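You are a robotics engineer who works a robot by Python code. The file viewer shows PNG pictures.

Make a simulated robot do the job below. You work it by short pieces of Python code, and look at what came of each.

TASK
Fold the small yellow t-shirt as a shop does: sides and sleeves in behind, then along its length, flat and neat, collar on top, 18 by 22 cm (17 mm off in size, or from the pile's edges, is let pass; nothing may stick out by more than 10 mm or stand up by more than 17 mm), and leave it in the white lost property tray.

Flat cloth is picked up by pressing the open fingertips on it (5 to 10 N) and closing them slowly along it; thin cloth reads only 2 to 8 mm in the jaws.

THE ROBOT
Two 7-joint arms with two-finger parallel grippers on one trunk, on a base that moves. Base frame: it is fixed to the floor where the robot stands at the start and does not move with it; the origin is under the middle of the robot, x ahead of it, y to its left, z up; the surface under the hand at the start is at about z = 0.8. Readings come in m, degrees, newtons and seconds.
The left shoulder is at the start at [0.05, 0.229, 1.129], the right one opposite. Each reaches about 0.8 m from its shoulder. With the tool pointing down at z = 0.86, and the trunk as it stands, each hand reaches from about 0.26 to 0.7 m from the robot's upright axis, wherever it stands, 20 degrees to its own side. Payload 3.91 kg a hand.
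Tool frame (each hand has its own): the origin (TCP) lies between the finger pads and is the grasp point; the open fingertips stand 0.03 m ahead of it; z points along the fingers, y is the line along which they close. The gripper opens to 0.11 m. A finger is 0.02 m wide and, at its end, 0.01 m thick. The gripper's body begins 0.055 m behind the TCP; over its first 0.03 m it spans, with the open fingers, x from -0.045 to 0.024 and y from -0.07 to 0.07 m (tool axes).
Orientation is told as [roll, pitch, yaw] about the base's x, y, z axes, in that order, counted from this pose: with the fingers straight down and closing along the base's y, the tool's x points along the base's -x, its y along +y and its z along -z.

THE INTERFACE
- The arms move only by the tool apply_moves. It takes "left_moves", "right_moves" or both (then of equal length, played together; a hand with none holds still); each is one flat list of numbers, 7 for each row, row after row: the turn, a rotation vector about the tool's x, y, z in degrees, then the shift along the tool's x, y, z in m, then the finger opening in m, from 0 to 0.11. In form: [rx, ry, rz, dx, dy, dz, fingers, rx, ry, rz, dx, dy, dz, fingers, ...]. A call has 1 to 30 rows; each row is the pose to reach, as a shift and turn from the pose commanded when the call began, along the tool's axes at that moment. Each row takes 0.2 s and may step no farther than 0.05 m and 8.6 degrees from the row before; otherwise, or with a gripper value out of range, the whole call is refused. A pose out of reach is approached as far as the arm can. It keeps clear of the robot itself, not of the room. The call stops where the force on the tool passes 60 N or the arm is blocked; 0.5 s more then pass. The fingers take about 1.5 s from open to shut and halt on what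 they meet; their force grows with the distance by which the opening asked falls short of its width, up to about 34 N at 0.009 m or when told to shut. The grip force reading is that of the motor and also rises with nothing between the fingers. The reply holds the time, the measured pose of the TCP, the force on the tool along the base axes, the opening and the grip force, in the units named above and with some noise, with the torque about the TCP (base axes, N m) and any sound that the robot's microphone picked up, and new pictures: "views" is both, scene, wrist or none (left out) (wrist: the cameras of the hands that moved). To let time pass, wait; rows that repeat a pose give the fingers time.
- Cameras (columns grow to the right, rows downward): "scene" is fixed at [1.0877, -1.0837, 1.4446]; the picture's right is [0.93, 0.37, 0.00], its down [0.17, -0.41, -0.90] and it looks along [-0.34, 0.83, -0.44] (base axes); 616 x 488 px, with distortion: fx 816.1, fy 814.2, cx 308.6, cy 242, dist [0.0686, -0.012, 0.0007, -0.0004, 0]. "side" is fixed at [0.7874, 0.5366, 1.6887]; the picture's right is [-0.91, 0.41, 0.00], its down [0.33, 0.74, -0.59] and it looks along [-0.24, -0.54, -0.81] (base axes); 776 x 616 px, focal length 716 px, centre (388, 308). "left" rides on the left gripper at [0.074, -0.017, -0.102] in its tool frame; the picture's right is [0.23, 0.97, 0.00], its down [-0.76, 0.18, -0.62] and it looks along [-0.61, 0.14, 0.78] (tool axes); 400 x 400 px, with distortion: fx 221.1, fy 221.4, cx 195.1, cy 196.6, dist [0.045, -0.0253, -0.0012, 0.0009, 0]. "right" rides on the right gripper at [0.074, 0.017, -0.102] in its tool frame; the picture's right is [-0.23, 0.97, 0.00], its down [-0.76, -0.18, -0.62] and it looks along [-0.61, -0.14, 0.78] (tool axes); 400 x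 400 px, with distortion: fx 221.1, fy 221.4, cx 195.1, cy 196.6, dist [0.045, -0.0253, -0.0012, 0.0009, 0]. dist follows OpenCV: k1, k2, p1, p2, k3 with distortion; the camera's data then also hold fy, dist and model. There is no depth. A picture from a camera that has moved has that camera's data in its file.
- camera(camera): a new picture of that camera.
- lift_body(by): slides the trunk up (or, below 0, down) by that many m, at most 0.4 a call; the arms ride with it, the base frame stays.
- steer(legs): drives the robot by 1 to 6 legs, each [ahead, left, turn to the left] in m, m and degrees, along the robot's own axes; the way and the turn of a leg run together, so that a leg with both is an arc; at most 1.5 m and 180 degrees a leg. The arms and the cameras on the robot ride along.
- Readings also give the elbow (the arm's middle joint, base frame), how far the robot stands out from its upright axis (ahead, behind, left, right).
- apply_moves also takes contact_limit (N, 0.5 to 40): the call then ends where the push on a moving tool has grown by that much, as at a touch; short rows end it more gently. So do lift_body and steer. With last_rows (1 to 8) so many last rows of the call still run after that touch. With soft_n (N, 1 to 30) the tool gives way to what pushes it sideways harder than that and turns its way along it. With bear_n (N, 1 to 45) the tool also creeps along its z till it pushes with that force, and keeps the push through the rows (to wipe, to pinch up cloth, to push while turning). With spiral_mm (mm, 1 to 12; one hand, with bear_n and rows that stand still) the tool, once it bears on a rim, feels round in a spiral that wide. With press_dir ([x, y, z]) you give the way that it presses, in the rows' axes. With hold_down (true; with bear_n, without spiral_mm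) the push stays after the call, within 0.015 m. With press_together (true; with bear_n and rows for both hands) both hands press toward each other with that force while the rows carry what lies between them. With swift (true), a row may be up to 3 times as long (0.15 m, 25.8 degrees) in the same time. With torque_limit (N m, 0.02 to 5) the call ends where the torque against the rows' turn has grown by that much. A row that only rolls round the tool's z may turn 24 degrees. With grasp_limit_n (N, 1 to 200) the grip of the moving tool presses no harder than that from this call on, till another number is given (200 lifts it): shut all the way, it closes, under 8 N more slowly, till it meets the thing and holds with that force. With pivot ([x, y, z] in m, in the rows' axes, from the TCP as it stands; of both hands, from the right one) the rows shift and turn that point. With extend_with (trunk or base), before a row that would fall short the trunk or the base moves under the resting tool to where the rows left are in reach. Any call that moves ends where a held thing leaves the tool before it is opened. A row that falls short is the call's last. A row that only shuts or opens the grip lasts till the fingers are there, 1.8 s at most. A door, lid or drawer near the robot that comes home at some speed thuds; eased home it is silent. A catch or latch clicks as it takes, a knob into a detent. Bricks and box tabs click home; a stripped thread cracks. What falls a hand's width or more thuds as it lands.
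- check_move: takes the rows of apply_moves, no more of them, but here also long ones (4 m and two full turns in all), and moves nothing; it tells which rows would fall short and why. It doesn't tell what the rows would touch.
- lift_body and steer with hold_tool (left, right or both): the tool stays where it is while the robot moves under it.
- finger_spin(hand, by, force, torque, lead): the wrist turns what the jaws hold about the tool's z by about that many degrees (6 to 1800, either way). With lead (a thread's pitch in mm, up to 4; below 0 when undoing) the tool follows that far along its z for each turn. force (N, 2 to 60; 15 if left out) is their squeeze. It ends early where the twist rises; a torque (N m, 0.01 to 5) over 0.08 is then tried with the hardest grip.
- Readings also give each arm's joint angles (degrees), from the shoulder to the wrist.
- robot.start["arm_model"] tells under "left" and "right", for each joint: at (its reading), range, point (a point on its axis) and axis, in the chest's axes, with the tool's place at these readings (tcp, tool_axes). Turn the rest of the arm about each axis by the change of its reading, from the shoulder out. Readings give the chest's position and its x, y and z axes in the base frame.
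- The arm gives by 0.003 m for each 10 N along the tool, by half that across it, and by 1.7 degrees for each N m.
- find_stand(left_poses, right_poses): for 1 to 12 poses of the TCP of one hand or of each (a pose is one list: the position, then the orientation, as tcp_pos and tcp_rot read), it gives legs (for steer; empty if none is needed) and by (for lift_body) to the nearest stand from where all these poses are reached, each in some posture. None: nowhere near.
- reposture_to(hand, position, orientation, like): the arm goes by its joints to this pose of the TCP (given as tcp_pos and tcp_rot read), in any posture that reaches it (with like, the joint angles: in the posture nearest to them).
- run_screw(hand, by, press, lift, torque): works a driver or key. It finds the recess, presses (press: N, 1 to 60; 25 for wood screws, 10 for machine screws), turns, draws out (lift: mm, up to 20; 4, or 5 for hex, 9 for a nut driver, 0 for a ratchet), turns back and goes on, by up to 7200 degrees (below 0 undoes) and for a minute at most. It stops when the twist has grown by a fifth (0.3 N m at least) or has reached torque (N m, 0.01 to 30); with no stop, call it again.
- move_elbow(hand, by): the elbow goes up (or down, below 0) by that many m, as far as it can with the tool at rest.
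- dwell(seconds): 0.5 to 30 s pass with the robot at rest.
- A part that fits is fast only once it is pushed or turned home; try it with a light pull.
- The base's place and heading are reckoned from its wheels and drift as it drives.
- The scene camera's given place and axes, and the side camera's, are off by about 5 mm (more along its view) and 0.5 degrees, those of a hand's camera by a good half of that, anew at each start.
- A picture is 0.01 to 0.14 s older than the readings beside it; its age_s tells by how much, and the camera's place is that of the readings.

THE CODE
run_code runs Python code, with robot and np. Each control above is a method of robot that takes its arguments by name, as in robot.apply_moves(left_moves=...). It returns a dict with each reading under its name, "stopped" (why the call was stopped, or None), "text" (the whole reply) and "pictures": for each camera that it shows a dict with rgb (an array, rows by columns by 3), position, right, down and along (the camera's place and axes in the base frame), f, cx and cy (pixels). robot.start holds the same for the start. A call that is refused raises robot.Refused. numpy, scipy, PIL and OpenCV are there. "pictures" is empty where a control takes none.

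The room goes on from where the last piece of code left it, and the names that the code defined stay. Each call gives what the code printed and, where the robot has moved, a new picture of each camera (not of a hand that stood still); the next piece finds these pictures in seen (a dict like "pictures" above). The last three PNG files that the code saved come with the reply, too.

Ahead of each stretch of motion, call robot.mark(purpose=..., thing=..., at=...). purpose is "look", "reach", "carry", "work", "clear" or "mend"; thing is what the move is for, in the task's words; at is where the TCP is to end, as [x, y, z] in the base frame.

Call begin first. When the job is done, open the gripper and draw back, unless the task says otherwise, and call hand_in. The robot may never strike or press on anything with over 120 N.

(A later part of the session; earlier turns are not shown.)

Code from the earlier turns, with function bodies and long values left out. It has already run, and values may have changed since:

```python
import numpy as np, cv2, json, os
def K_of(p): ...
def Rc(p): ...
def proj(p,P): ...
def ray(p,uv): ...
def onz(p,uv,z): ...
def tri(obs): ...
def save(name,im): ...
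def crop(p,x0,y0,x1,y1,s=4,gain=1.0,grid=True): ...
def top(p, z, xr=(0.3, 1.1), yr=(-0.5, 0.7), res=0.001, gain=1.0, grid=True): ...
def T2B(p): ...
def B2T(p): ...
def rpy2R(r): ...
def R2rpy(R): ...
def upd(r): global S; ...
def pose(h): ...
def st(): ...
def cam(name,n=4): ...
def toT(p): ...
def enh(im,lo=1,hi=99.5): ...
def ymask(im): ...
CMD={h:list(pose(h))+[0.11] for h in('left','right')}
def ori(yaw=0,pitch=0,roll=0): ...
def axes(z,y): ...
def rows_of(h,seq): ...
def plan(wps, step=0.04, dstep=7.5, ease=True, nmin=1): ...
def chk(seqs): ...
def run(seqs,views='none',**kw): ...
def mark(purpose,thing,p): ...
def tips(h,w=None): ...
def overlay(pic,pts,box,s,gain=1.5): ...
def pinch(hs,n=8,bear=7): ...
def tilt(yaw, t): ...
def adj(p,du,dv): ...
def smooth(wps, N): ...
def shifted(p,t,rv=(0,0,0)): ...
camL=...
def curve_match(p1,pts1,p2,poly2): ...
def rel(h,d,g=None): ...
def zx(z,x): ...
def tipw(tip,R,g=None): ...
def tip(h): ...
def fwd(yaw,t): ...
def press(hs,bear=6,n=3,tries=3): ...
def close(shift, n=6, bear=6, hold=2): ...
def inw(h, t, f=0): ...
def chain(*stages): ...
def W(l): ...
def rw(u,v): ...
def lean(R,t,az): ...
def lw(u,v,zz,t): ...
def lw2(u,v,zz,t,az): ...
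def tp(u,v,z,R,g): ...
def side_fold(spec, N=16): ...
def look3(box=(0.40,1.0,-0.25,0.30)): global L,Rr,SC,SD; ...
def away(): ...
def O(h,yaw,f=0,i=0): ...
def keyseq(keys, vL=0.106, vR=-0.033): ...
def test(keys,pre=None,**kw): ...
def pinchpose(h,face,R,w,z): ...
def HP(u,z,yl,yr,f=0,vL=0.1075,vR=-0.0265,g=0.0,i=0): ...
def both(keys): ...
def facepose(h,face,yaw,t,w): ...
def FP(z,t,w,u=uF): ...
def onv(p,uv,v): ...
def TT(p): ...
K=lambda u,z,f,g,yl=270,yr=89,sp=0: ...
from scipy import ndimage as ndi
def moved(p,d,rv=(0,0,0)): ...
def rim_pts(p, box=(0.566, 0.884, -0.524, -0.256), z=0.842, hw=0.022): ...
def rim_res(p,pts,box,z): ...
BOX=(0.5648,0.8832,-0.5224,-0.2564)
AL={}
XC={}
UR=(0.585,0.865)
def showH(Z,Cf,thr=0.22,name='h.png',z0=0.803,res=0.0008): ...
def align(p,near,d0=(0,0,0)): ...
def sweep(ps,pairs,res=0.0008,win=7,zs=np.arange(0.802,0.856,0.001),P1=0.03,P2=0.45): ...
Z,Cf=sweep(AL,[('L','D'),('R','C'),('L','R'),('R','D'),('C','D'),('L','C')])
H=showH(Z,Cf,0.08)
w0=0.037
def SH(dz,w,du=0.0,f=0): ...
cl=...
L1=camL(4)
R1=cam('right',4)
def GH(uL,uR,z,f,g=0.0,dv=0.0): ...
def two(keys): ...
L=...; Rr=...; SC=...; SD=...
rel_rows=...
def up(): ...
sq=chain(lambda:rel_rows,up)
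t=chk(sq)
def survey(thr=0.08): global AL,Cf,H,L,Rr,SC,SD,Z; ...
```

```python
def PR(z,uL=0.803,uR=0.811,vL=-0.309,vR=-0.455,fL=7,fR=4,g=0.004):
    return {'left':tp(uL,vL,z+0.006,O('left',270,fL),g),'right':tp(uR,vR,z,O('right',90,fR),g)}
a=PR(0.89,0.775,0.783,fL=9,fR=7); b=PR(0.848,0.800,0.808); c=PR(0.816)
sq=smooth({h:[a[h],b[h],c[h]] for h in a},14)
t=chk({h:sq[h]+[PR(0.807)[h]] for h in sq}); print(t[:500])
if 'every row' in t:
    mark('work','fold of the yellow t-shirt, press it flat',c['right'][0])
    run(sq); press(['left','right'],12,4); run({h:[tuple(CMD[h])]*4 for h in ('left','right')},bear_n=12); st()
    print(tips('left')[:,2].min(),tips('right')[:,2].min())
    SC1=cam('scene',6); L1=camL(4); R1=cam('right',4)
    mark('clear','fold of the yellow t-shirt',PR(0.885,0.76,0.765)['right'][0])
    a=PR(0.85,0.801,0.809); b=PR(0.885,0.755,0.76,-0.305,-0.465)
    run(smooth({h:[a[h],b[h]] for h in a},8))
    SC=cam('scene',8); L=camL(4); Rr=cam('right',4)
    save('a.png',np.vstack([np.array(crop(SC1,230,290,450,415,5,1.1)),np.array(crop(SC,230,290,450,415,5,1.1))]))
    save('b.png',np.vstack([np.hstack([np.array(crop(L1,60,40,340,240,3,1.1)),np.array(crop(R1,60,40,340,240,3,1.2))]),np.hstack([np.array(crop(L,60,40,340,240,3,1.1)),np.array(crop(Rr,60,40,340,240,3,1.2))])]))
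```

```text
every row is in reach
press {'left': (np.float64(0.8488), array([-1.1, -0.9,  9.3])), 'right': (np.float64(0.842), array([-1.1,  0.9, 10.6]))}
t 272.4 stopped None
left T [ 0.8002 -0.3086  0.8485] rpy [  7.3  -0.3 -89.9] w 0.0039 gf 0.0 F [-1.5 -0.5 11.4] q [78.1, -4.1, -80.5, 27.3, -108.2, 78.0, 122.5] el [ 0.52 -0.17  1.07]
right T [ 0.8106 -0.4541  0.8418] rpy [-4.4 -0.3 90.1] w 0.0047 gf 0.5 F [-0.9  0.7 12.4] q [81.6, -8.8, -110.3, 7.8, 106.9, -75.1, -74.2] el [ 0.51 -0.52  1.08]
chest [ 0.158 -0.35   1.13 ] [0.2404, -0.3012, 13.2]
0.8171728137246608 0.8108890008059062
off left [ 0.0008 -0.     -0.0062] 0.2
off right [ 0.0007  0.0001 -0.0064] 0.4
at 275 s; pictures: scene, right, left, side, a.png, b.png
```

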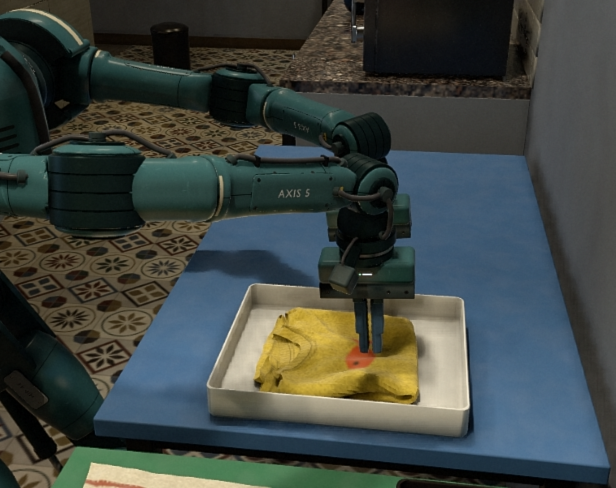

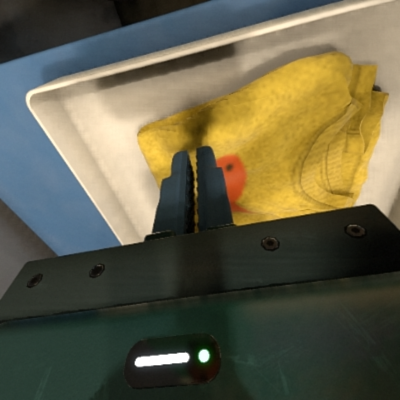

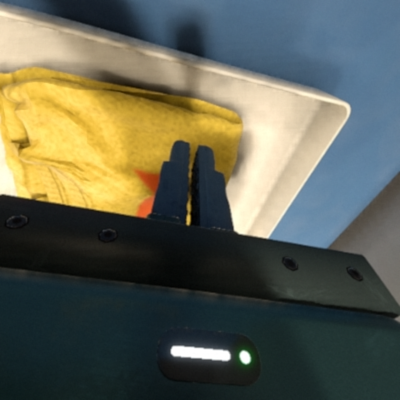

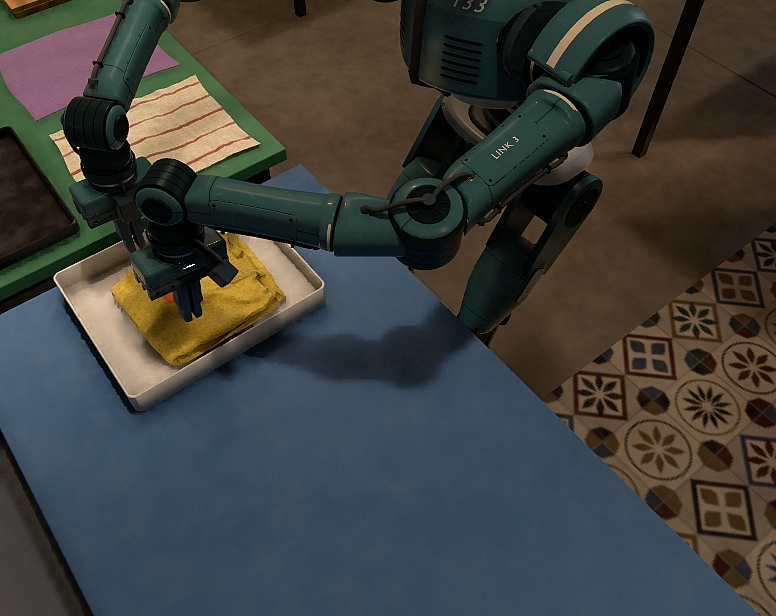

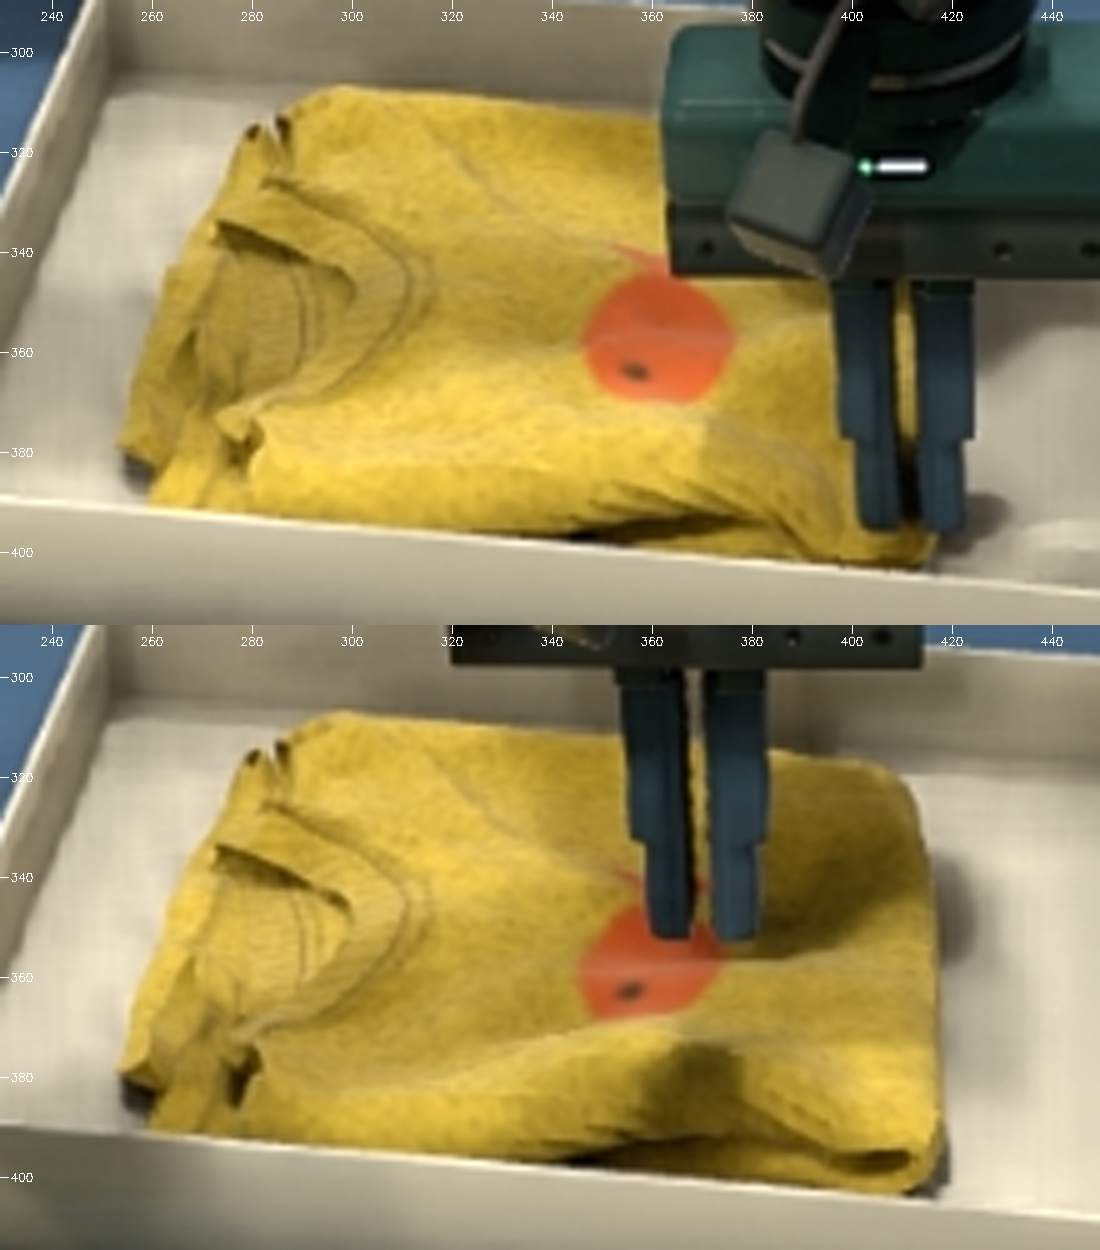

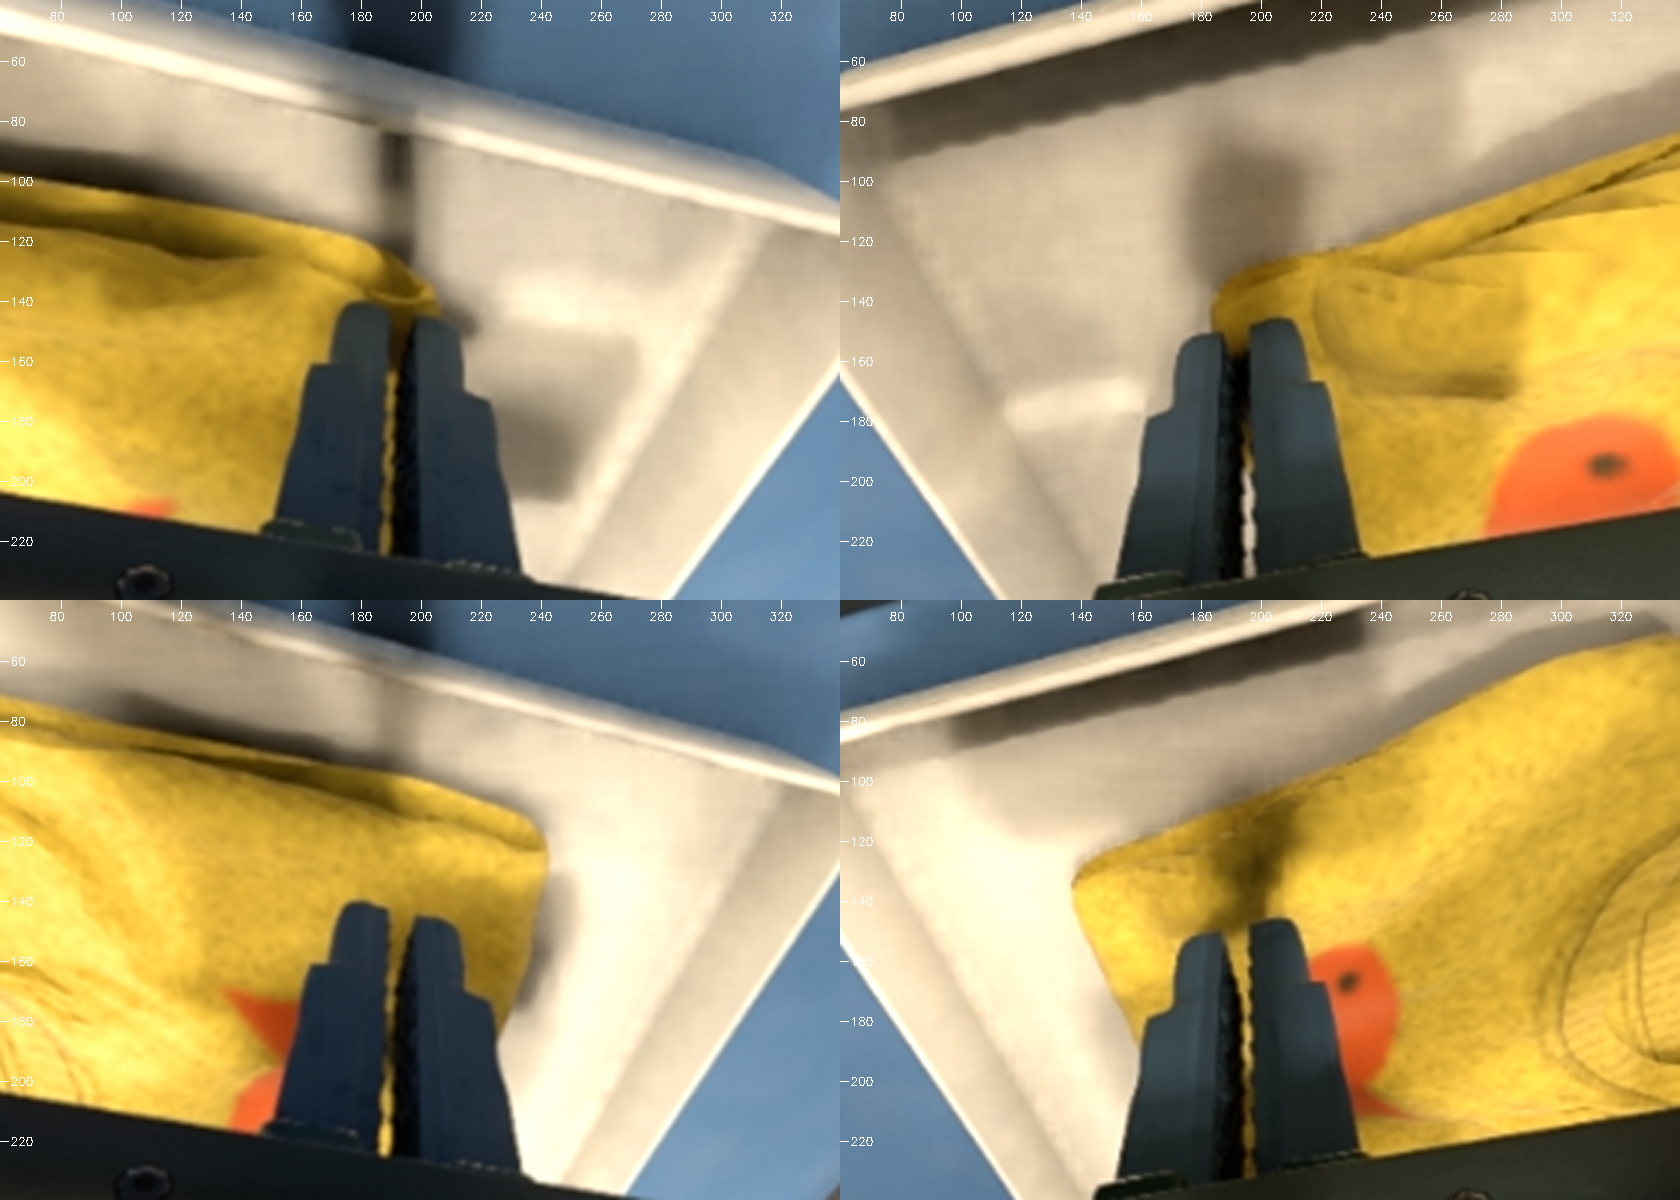

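```python
survey()
ims=[np.array(top(AL[k],z,(0.585,0.85),(-0.53,-0.25),0.0004,g))[:660,:700] for k,g,z in (('L',1.0,0.813),('R',1.1,0.822))]
save('b.png',np.hstack(ims))
ims=[np.array(top(AL[k],z,(0.55,0.90),(-0.54,-0.24),0.0005,g))[:700,:600] for k,g,z in (('C',1.0,0.805),('D',1.2,0.805))]
save('a.png',np.hstack(ims))
```

```text
L [ 0.0015  0.0042 -0.0072  0.0006  0.0001  0.0015] 19
R [ 0.0017  0.0007  0.0012  0.0007 -0.0005 -0.0004] 19
height pct [ 4. 12. 20. 24. 31. 48.]
at 275 s; pictures: h.png, b.png, a.png
```

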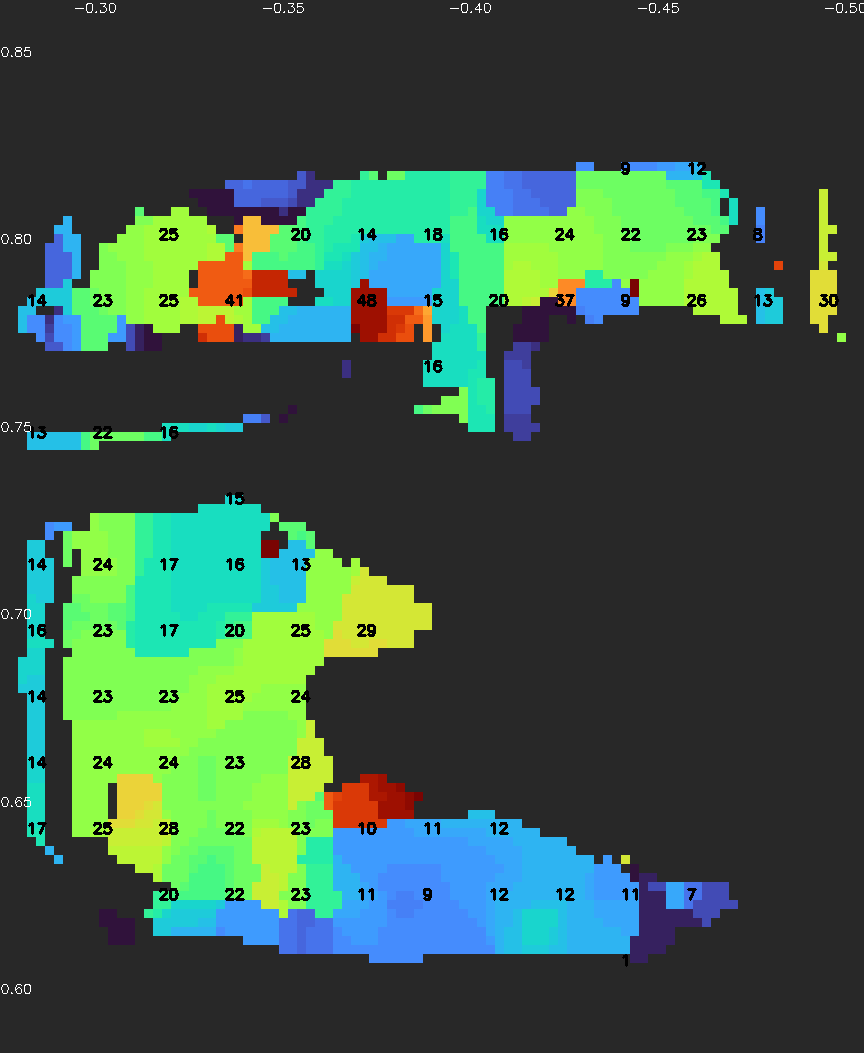

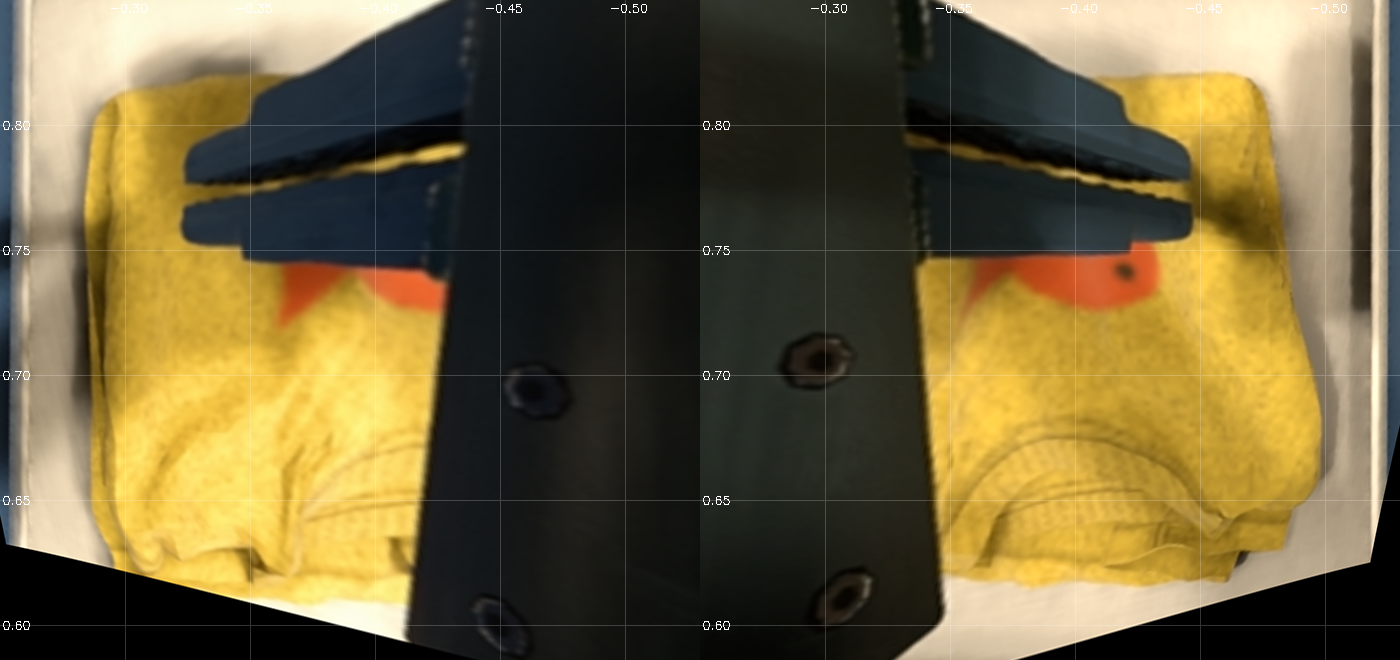

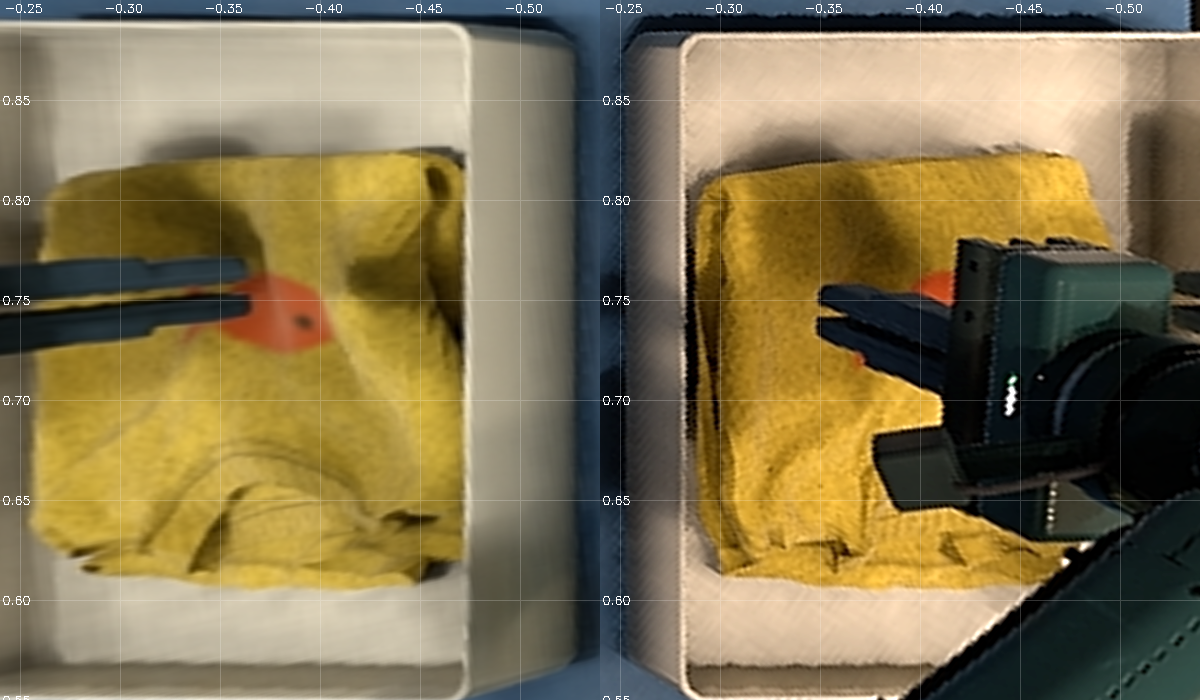

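```python
def SQ(vL,zL,vR,zR,uL=0.715,uR=0.680,gL=0.07,gR=0.036):
    return tp(uL,vL-0.0035,zL+0.0065,O('left',270),gL),tp(uR,vR,zR,O('right',90),gR)
def two2(keys):
    w=[SQ(*k) for k in keys]; return {'left':[a for a,b in w],'right':[b for a,b in w]}
s1=lambda: smooth(two2([(-0.276,0.865,-0.502,0.868),(-0.2725,0.835,-0.5065,0.842),(-0.2725,0.812,-0.506,0.826)]),12)
s2=lambda: smooth(two2([(-0.275,0.808,-0.500,0.813),(-0.280,0.808,-0.493,0.808),(-0.287,0.809,-0.483,0.808)]),9)
sq=chain(s1,s2); t=chk(sq); print(t[:500])
if 'every row' in t:
    mark('reach','sides of the folded yellow t-shirt',SQ(-0.2725,0.812,-0.506,0.826)[1][0])
    run(s1(),contact_limit=None) if False else run(s1()); st()
    mark('work','sides of the folded yellow t-shirt, pat them in',sq['right'][-1][0])
    run(s2()); st()
    SC=cam('scene',8); L=camL(6); Rr=cam('right',6); SD=cam('side',6)
    save('a.png',np.vstack([np.array(crop(SC,230,290,450,415,5,1.1))[:620,:1100],np.array(crop(SD,85,210,305,385,5,1.3))[:870,:1100]]))
    save('b.png',np.hstack([np.array(crop(L,0,40,400,240,2,1.1)),np.array(crop(Rr,0,40,400,240,2,1.2))]))
```

```text
every row is in reach
t 277.3 stopped None
left T [ 0.7157 -0.2761  0.8482] rpy [ -0.2   0.4 -90. ] w 0.0694 gf 0.1 F [ 0.  -0.3  0.3] q [74.6, 15.5, -81.0, 65.5, -105.5, 88.5, 139.7] el [ 0.51 -0.06  1.05]
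right T [ 0.68   -0.5066  0.8554] rpy [-0.2  0.1 90.1] w 0.0359 gf 0.2 F [-0.5  0.3 -0.1] q [95.0, 28.4, -113.7, 82.7, 97.3, -69.6, -38.6] el [ 0.49 -0.71  1.15]
chest [ 0.161 -0.35   1.131] [0.2405, -0.3012, 13.2]
t 279.5 stopped None
left T [ 0.7146 -0.2905  0.8448] rpy [ -0.2   0.4 -90. ] w 0.0694 gf 0.1 F [ 0.2 -0.3  0.1] q [74.5, 13.2, -81.3, 63.8, -105.8, 88.2, 140.4] el [ 0.51 -0.07  1.05]
right T [ 0.6795 -0.4832  0.8381] rpy [-0.2  0.1 90.1] w 0.0359 gf 0.1 F [-0.6  0.   0.5] q [93.4, 24.4, -114.6, 80.5, 97.1, -67.7, -36.7] el [ 0.5  -0.69  1.14]
chest [ 0.161 -0.35   1.13 ] [0.2404, -0.3012, 13.2]
at 280 s; pictures: scene, right, left, side, a.png, b.png
```

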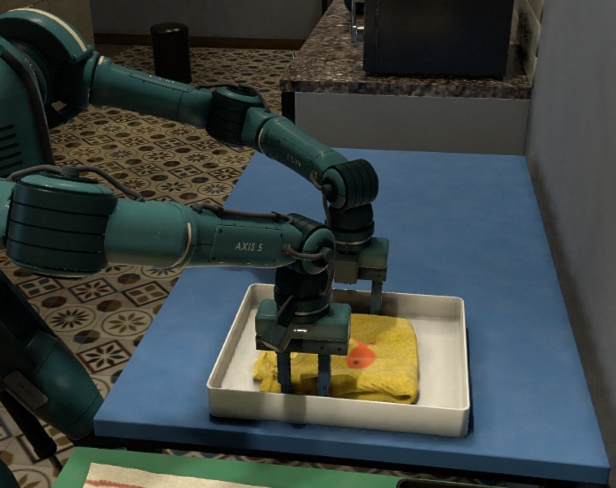

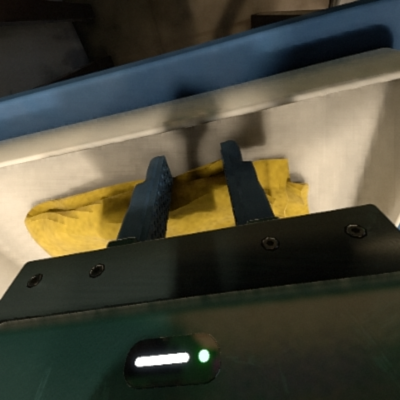

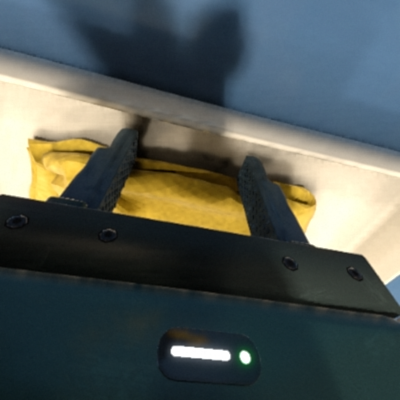

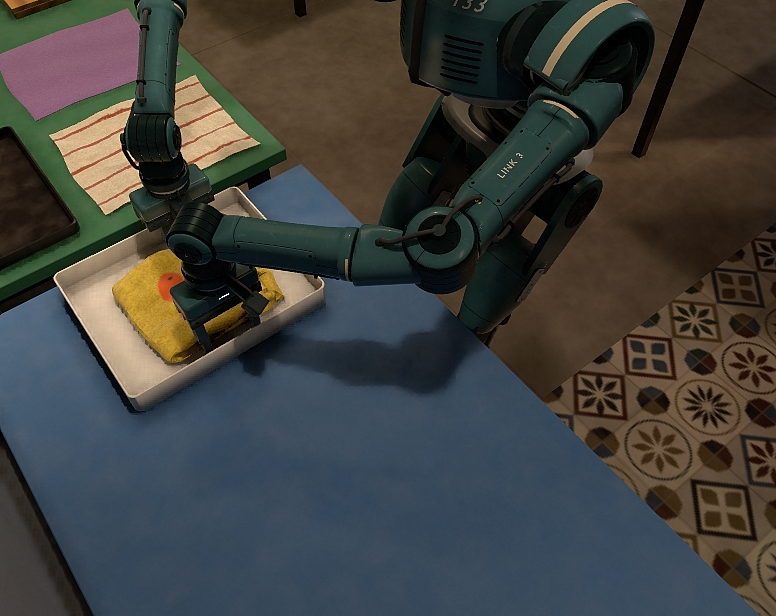

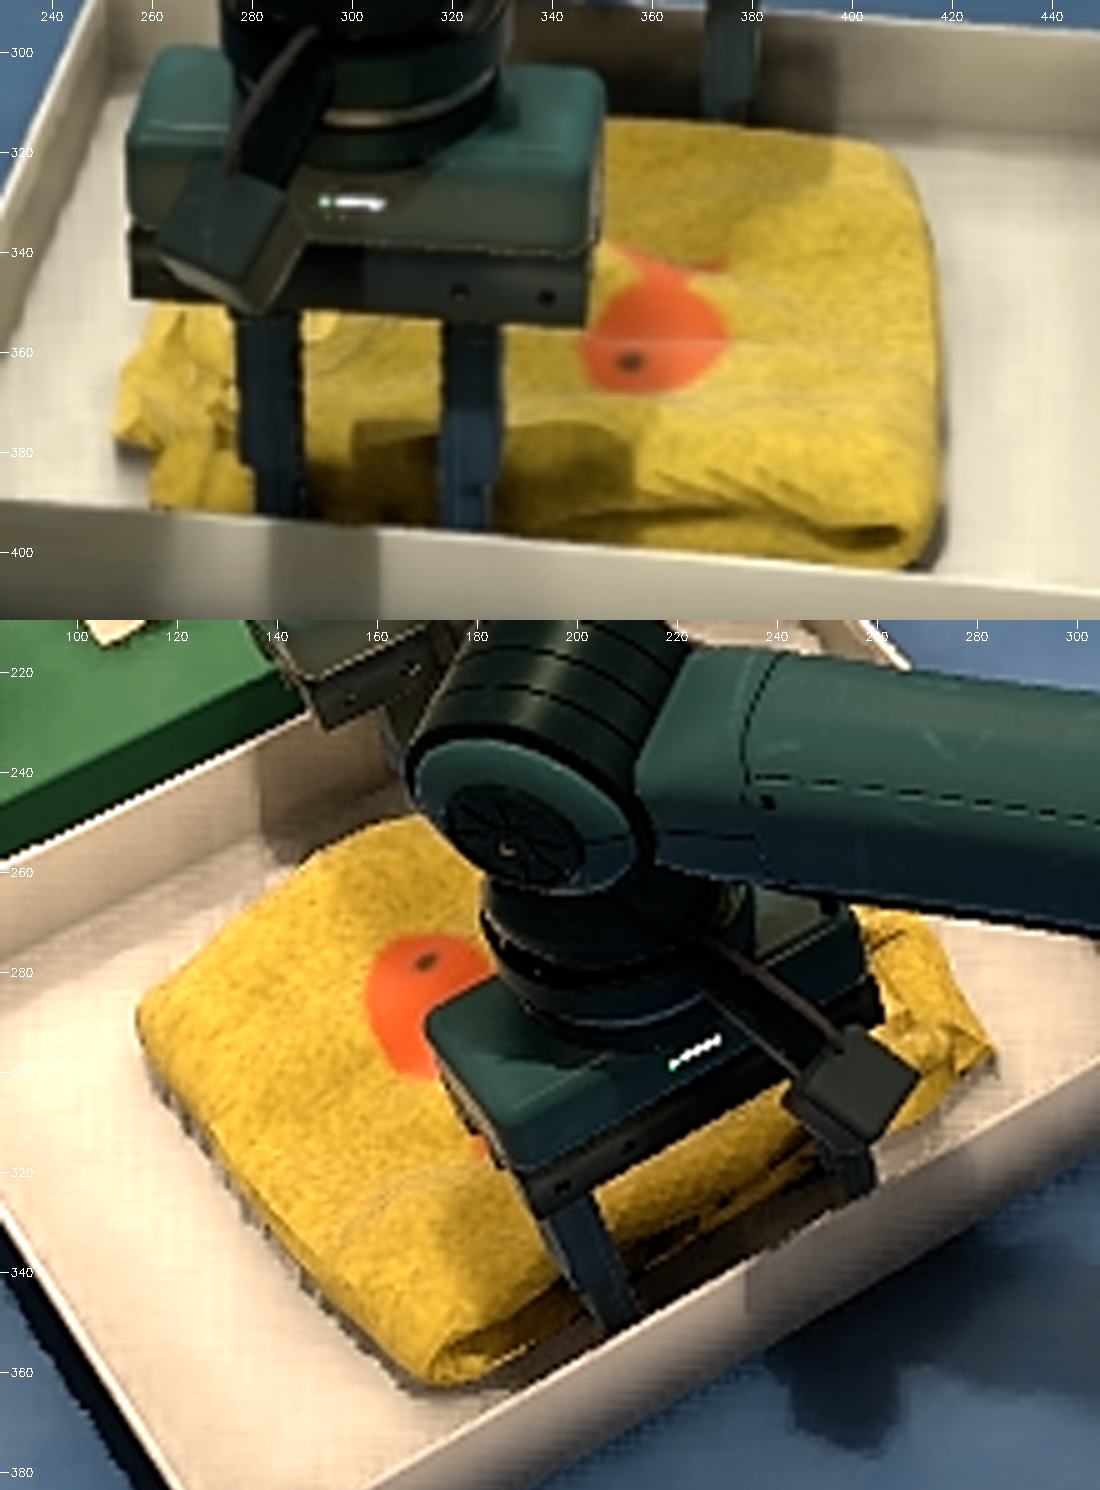

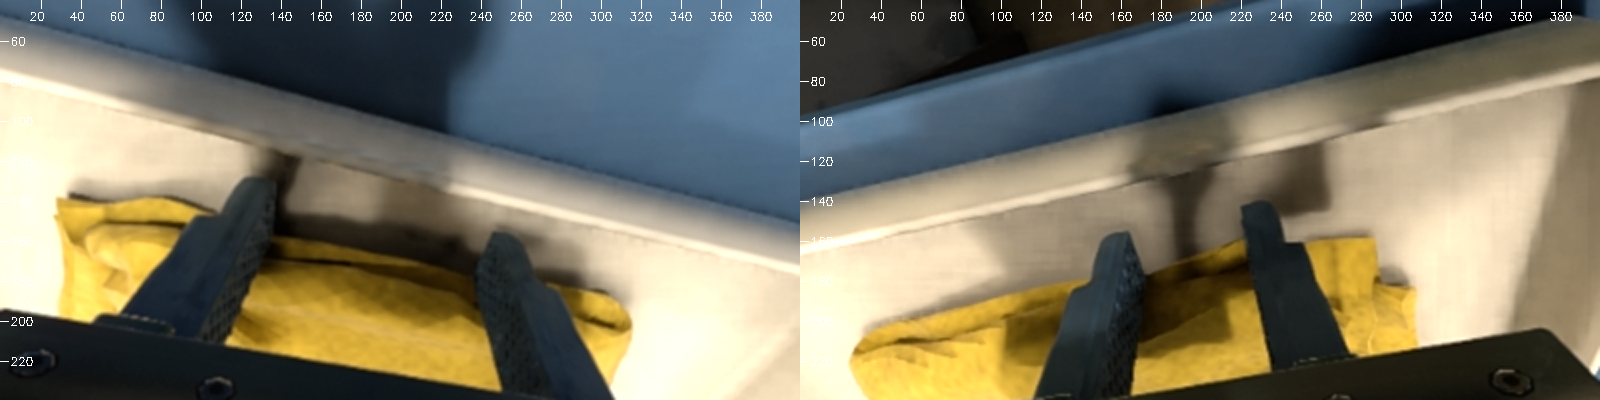

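```python
def home(extraL=(),extraR=()):
    return smooth({'left':list(extraL)+[tp(0.64,-0.29,0.93,O('left',260,3),0.03),tp(0.578,-0.295,0.955,O('left',250,3),0.008)],
                   'right':list(extraR)+[tp(0.63,-0.49,0.925,O('right',98,3),0.02),tp(0.578,-0.487,0.95,O('right',106,3),0.008)]},14)
a=SQ(-0.281,0.815,-0.490,0.814); b=SQ(-0.277,0.86,-0.497,0.86)
sq=home([a[0],b[0]],[a[1],b[1]]); t=chk(sq); print(t[:500])
def views(zL=0.815,zR=0.817):
    save('a.png',np.vstack([np.array(crop(SC,230,290,450,415,5,1.1))[:620,:1100],np.array(crop(SD,85,210,305,385,5,1.3))[:870,:1100]]))
    ims=[np.array(top(AL[k],z,(0.585,0.85),(-0.515,-0.265),0.0004,g))[:660,:620] for k,g,z in (('L',1.0,zL),('R',1.1,zR))]
    save('b.png',np.hstack(ims))
if 'every row' in t:
    mark('clear','folded yellow t-shirt',sq['right'][-1][0])
    run(sq); st(); survey(); views()
```

```text
every row is in reach
t 282.8 stopped None
left T [ 0.5775 -0.2948  0.9845] rpy [   2.8    1.3 -110.2] w 0.0082 gf 0.1 F [ 0.1 -0.3  0.1] q [86.6, 25.8, -77.9, 106.6, -93.1, 100.8, 150.3] el [ 0.5  -0.01  1.12]
right T [ 0.5757 -0.4868  0.9798] rpy [ -3.   1. 106.] w 0.009 gf 0.1 F [-0.4  0.5 -0.3] q [112.5, 37.7, -109.1, 112.7, 101.6, -78.0, -35.5] el [ 0.45 -0.76  1.22]
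chest [ 0.16 -0.35  1.13] [0.2405, -0.3012, 13.2]
L [ 0.0023  0.002  -0.0101  0.001   0.0047  0.0071] 30
R [ 0.0002 -0.001  -0.0009 -0.0004  0.0016 -0.0021] 26
height pct [ 9.   16.   23.   25.   30.   36.73]
at 283 s; pictures: scene, right, left, side, h.png, a.png, b.png
```

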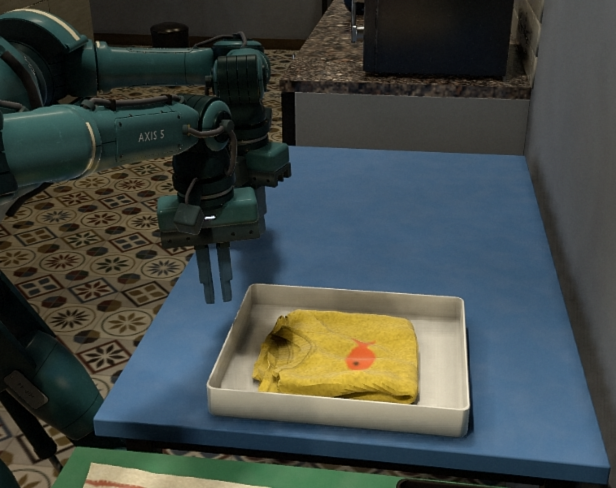

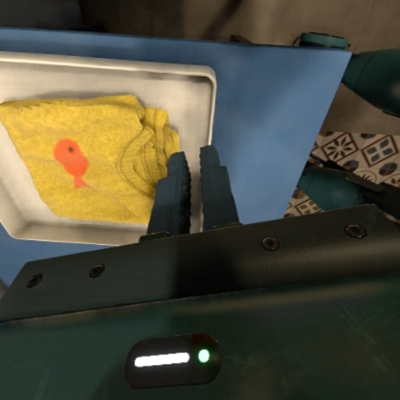

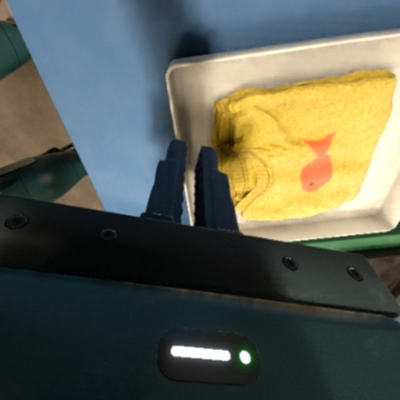

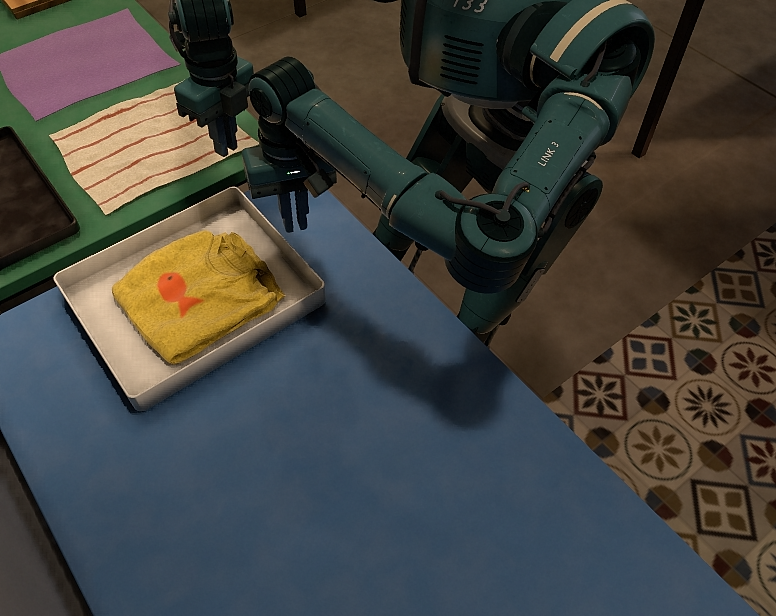

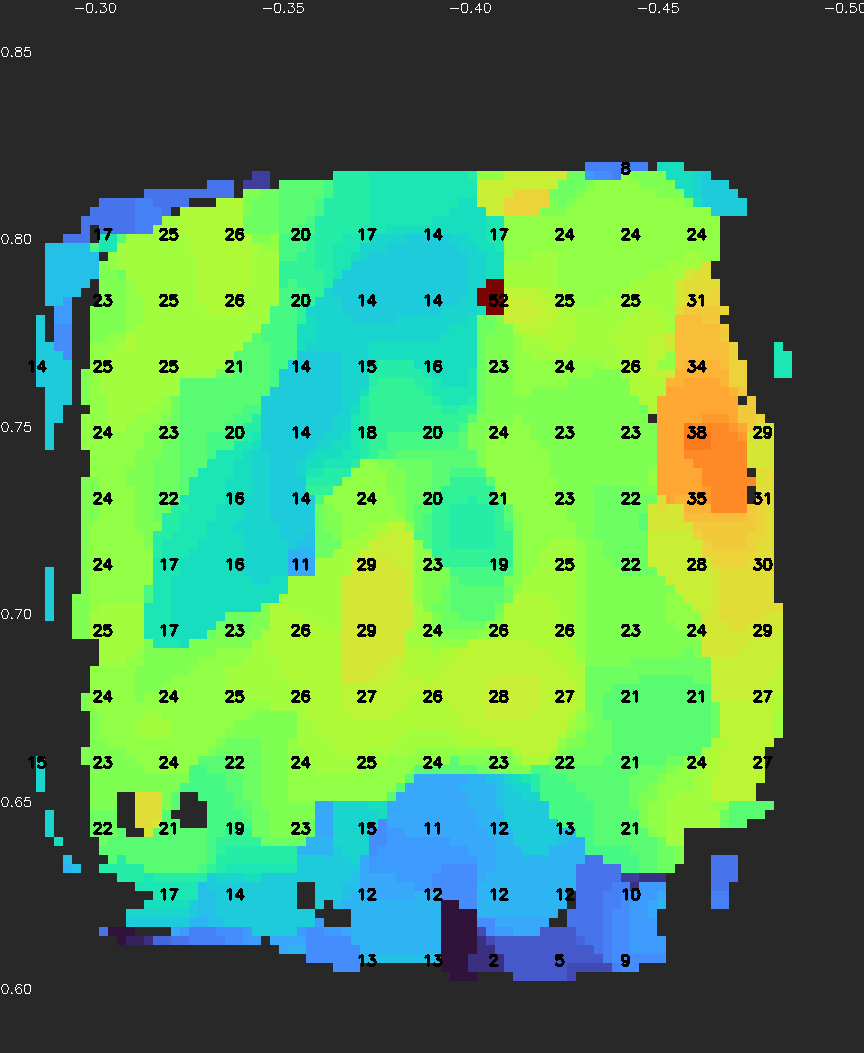

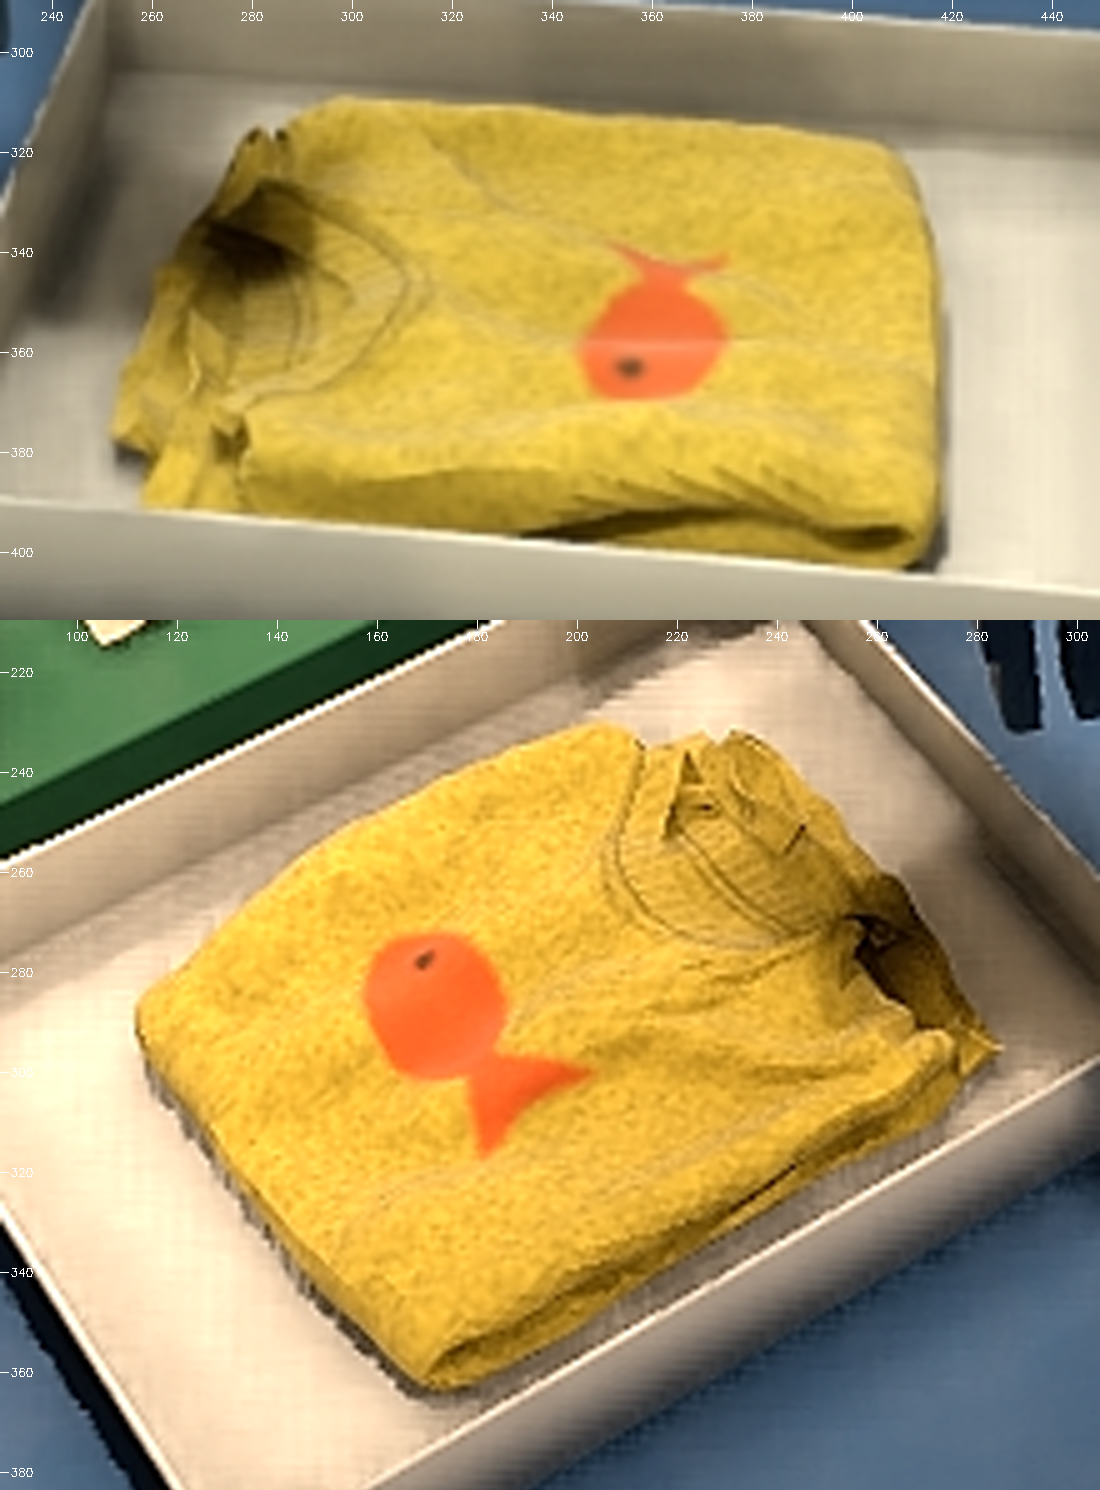

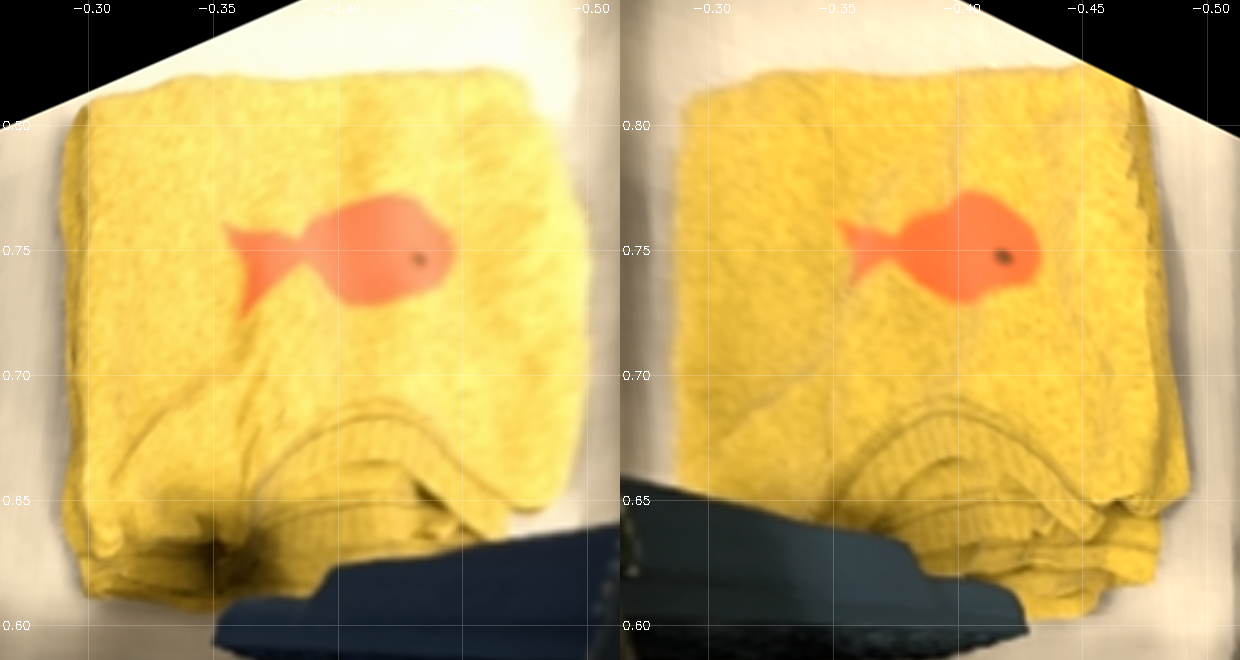

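```python
def ymask(p):
    im=cv2.GaussianBlur(p['rgb'].astype(np.float32),(0,0),0.6); return ((im[...,0]-im[...,2])/(im[...,0]+8)>0.40).astype(np.float32)
def hull(ps,res=0.001,zs=np.arange(0.806,0.846,0.002),extra=None):
    us=np.arange(UR[1],UR[0],-res); vs=np.arange(-0.265,-0.515,-res); X,Y=np.meshgrid(us,vs,indexing='ij'); out=[]
    M={k:ymask(p) for k,p in ps.items()}
    for z in zs:
        ok=np.ones(X.shape,bool)
        for k,p in ps.items():
            uv=proj(p,np.stack([X.ravel(),Y.ravel(),np.full(X.size,z)],1)).astype(np.float32)
            mx=uv[:,0].reshape(X.shape); my=uv[:,1].reshape(X.shape)
            m=cv2.remap(M[k],mx,my,cv2.INTER_LINEAR,borderValue=1)
            rgb=cv2.remap(p['rgb'],mx,my,cv2.INTER_LINEAR).astype(float)
            occl=(rgb[...,2]>=rgb[...,0]-2)|(rgb.max(2)<45)
            if k in 'CD':   # hidden by the tray's near wall
                s=(0.843-z)/(p['position'][2]-z); vv=Y+s*(p['position'][1]-Y); occl|=(vv<BOX[2]+0.003)|(vv>BOX[3]-0.003)
            ok&=(m>0.5)|occl
        out.append(ok)
    return us,vs,np.array(out)
us,vs,V=hull(AL); F=V[:10].any(0); lab,n=ndi.label(ndi.binary_opening(F,iterations=2)); F=lab==np.argmax(np.bincount(lab.ravel())[1:])+1
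def outline(F,us,vs):
    pts=np.argwhere(F); P=np.stack([us[pts[:,0]],vs[pts[:,1]]],1); r=cv2.minAreaRect((P*1000).astype(np.float32)); print('min rect',np.round(r[1],1),round(r[2],1),'fill',round(F.sum()/(r[1][0]*r[1][1]),3))
    for u in np.arange(0.62,0.82,0.02):
        i=np.argmin(abs(us-u)); j=np.where(F[i])[0]
        if len(j): print('u %.2f  v %.3f %.3f  w %.3f'%(u,vs[j[0]],vs[j[-1]],vs[j[0]]-vs[j[-1]]))
    for v in np.arange(-0.31,-0.475,-0.02):
        j=np.argmin(abs(vs-v)); i=np.where(F[:,j])[0]
        if len(i): print('v %.2f  u %.3f %.3f  l %.3f'%(v,us[i[-1]],us[i[0]],us[i[0]]-us[i[-1]]))
outline(F,us,vs); save('a.png',cv2.resize((np.dstack([F,V[2],V[9]])*255).astype(np.uint8),None,fx=3,fy=3))
save('b.png',crop(Rr,0,80,190,230,7,1.1))
```

```text
min rect [221.3 204.5] 1.1 fill 0.907
u 0.62  v -0.298 -0.471  w 0.173
u 0.64  v -0.289 -0.474  w 0.185
u 0.66  v -0.291 -0.492  w 0.201
u 0.68  v -0.292 -0.491  w 0.199
u 0.70  v -0.290 -0.488  w 0.198
u 0.72  v -0.290 -0.486  w 0.196
u 0.74  v -0.290 -0.485  w 0.195
u 0.76  v -0.288 -0.483  w 0.195
u 0.78  v -0.289 -0.479  w 0.190
u 0.80  v -0.293 -0.476  w 0.183
v -0.31  u 0.612 0.816  l 0.204
v -0.33  u 0.610 0.820  l 0.210
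v -0.35  u 0.605 0.822  l 0.217
v -0.37  u 0.603 0.822  l 0.219
v -0.39  u 0.605 0.822  l 0.217
v -0.41  u 0.604 0.823  l 0.219
v -0.43  u 0.604 0.823  l 0.219
v -0.45  u 0.607 0.824  l 0.217
v -0.47  u 0.620 0.820  l 0.200
at 283 s; pictures: a.png, b.png
```

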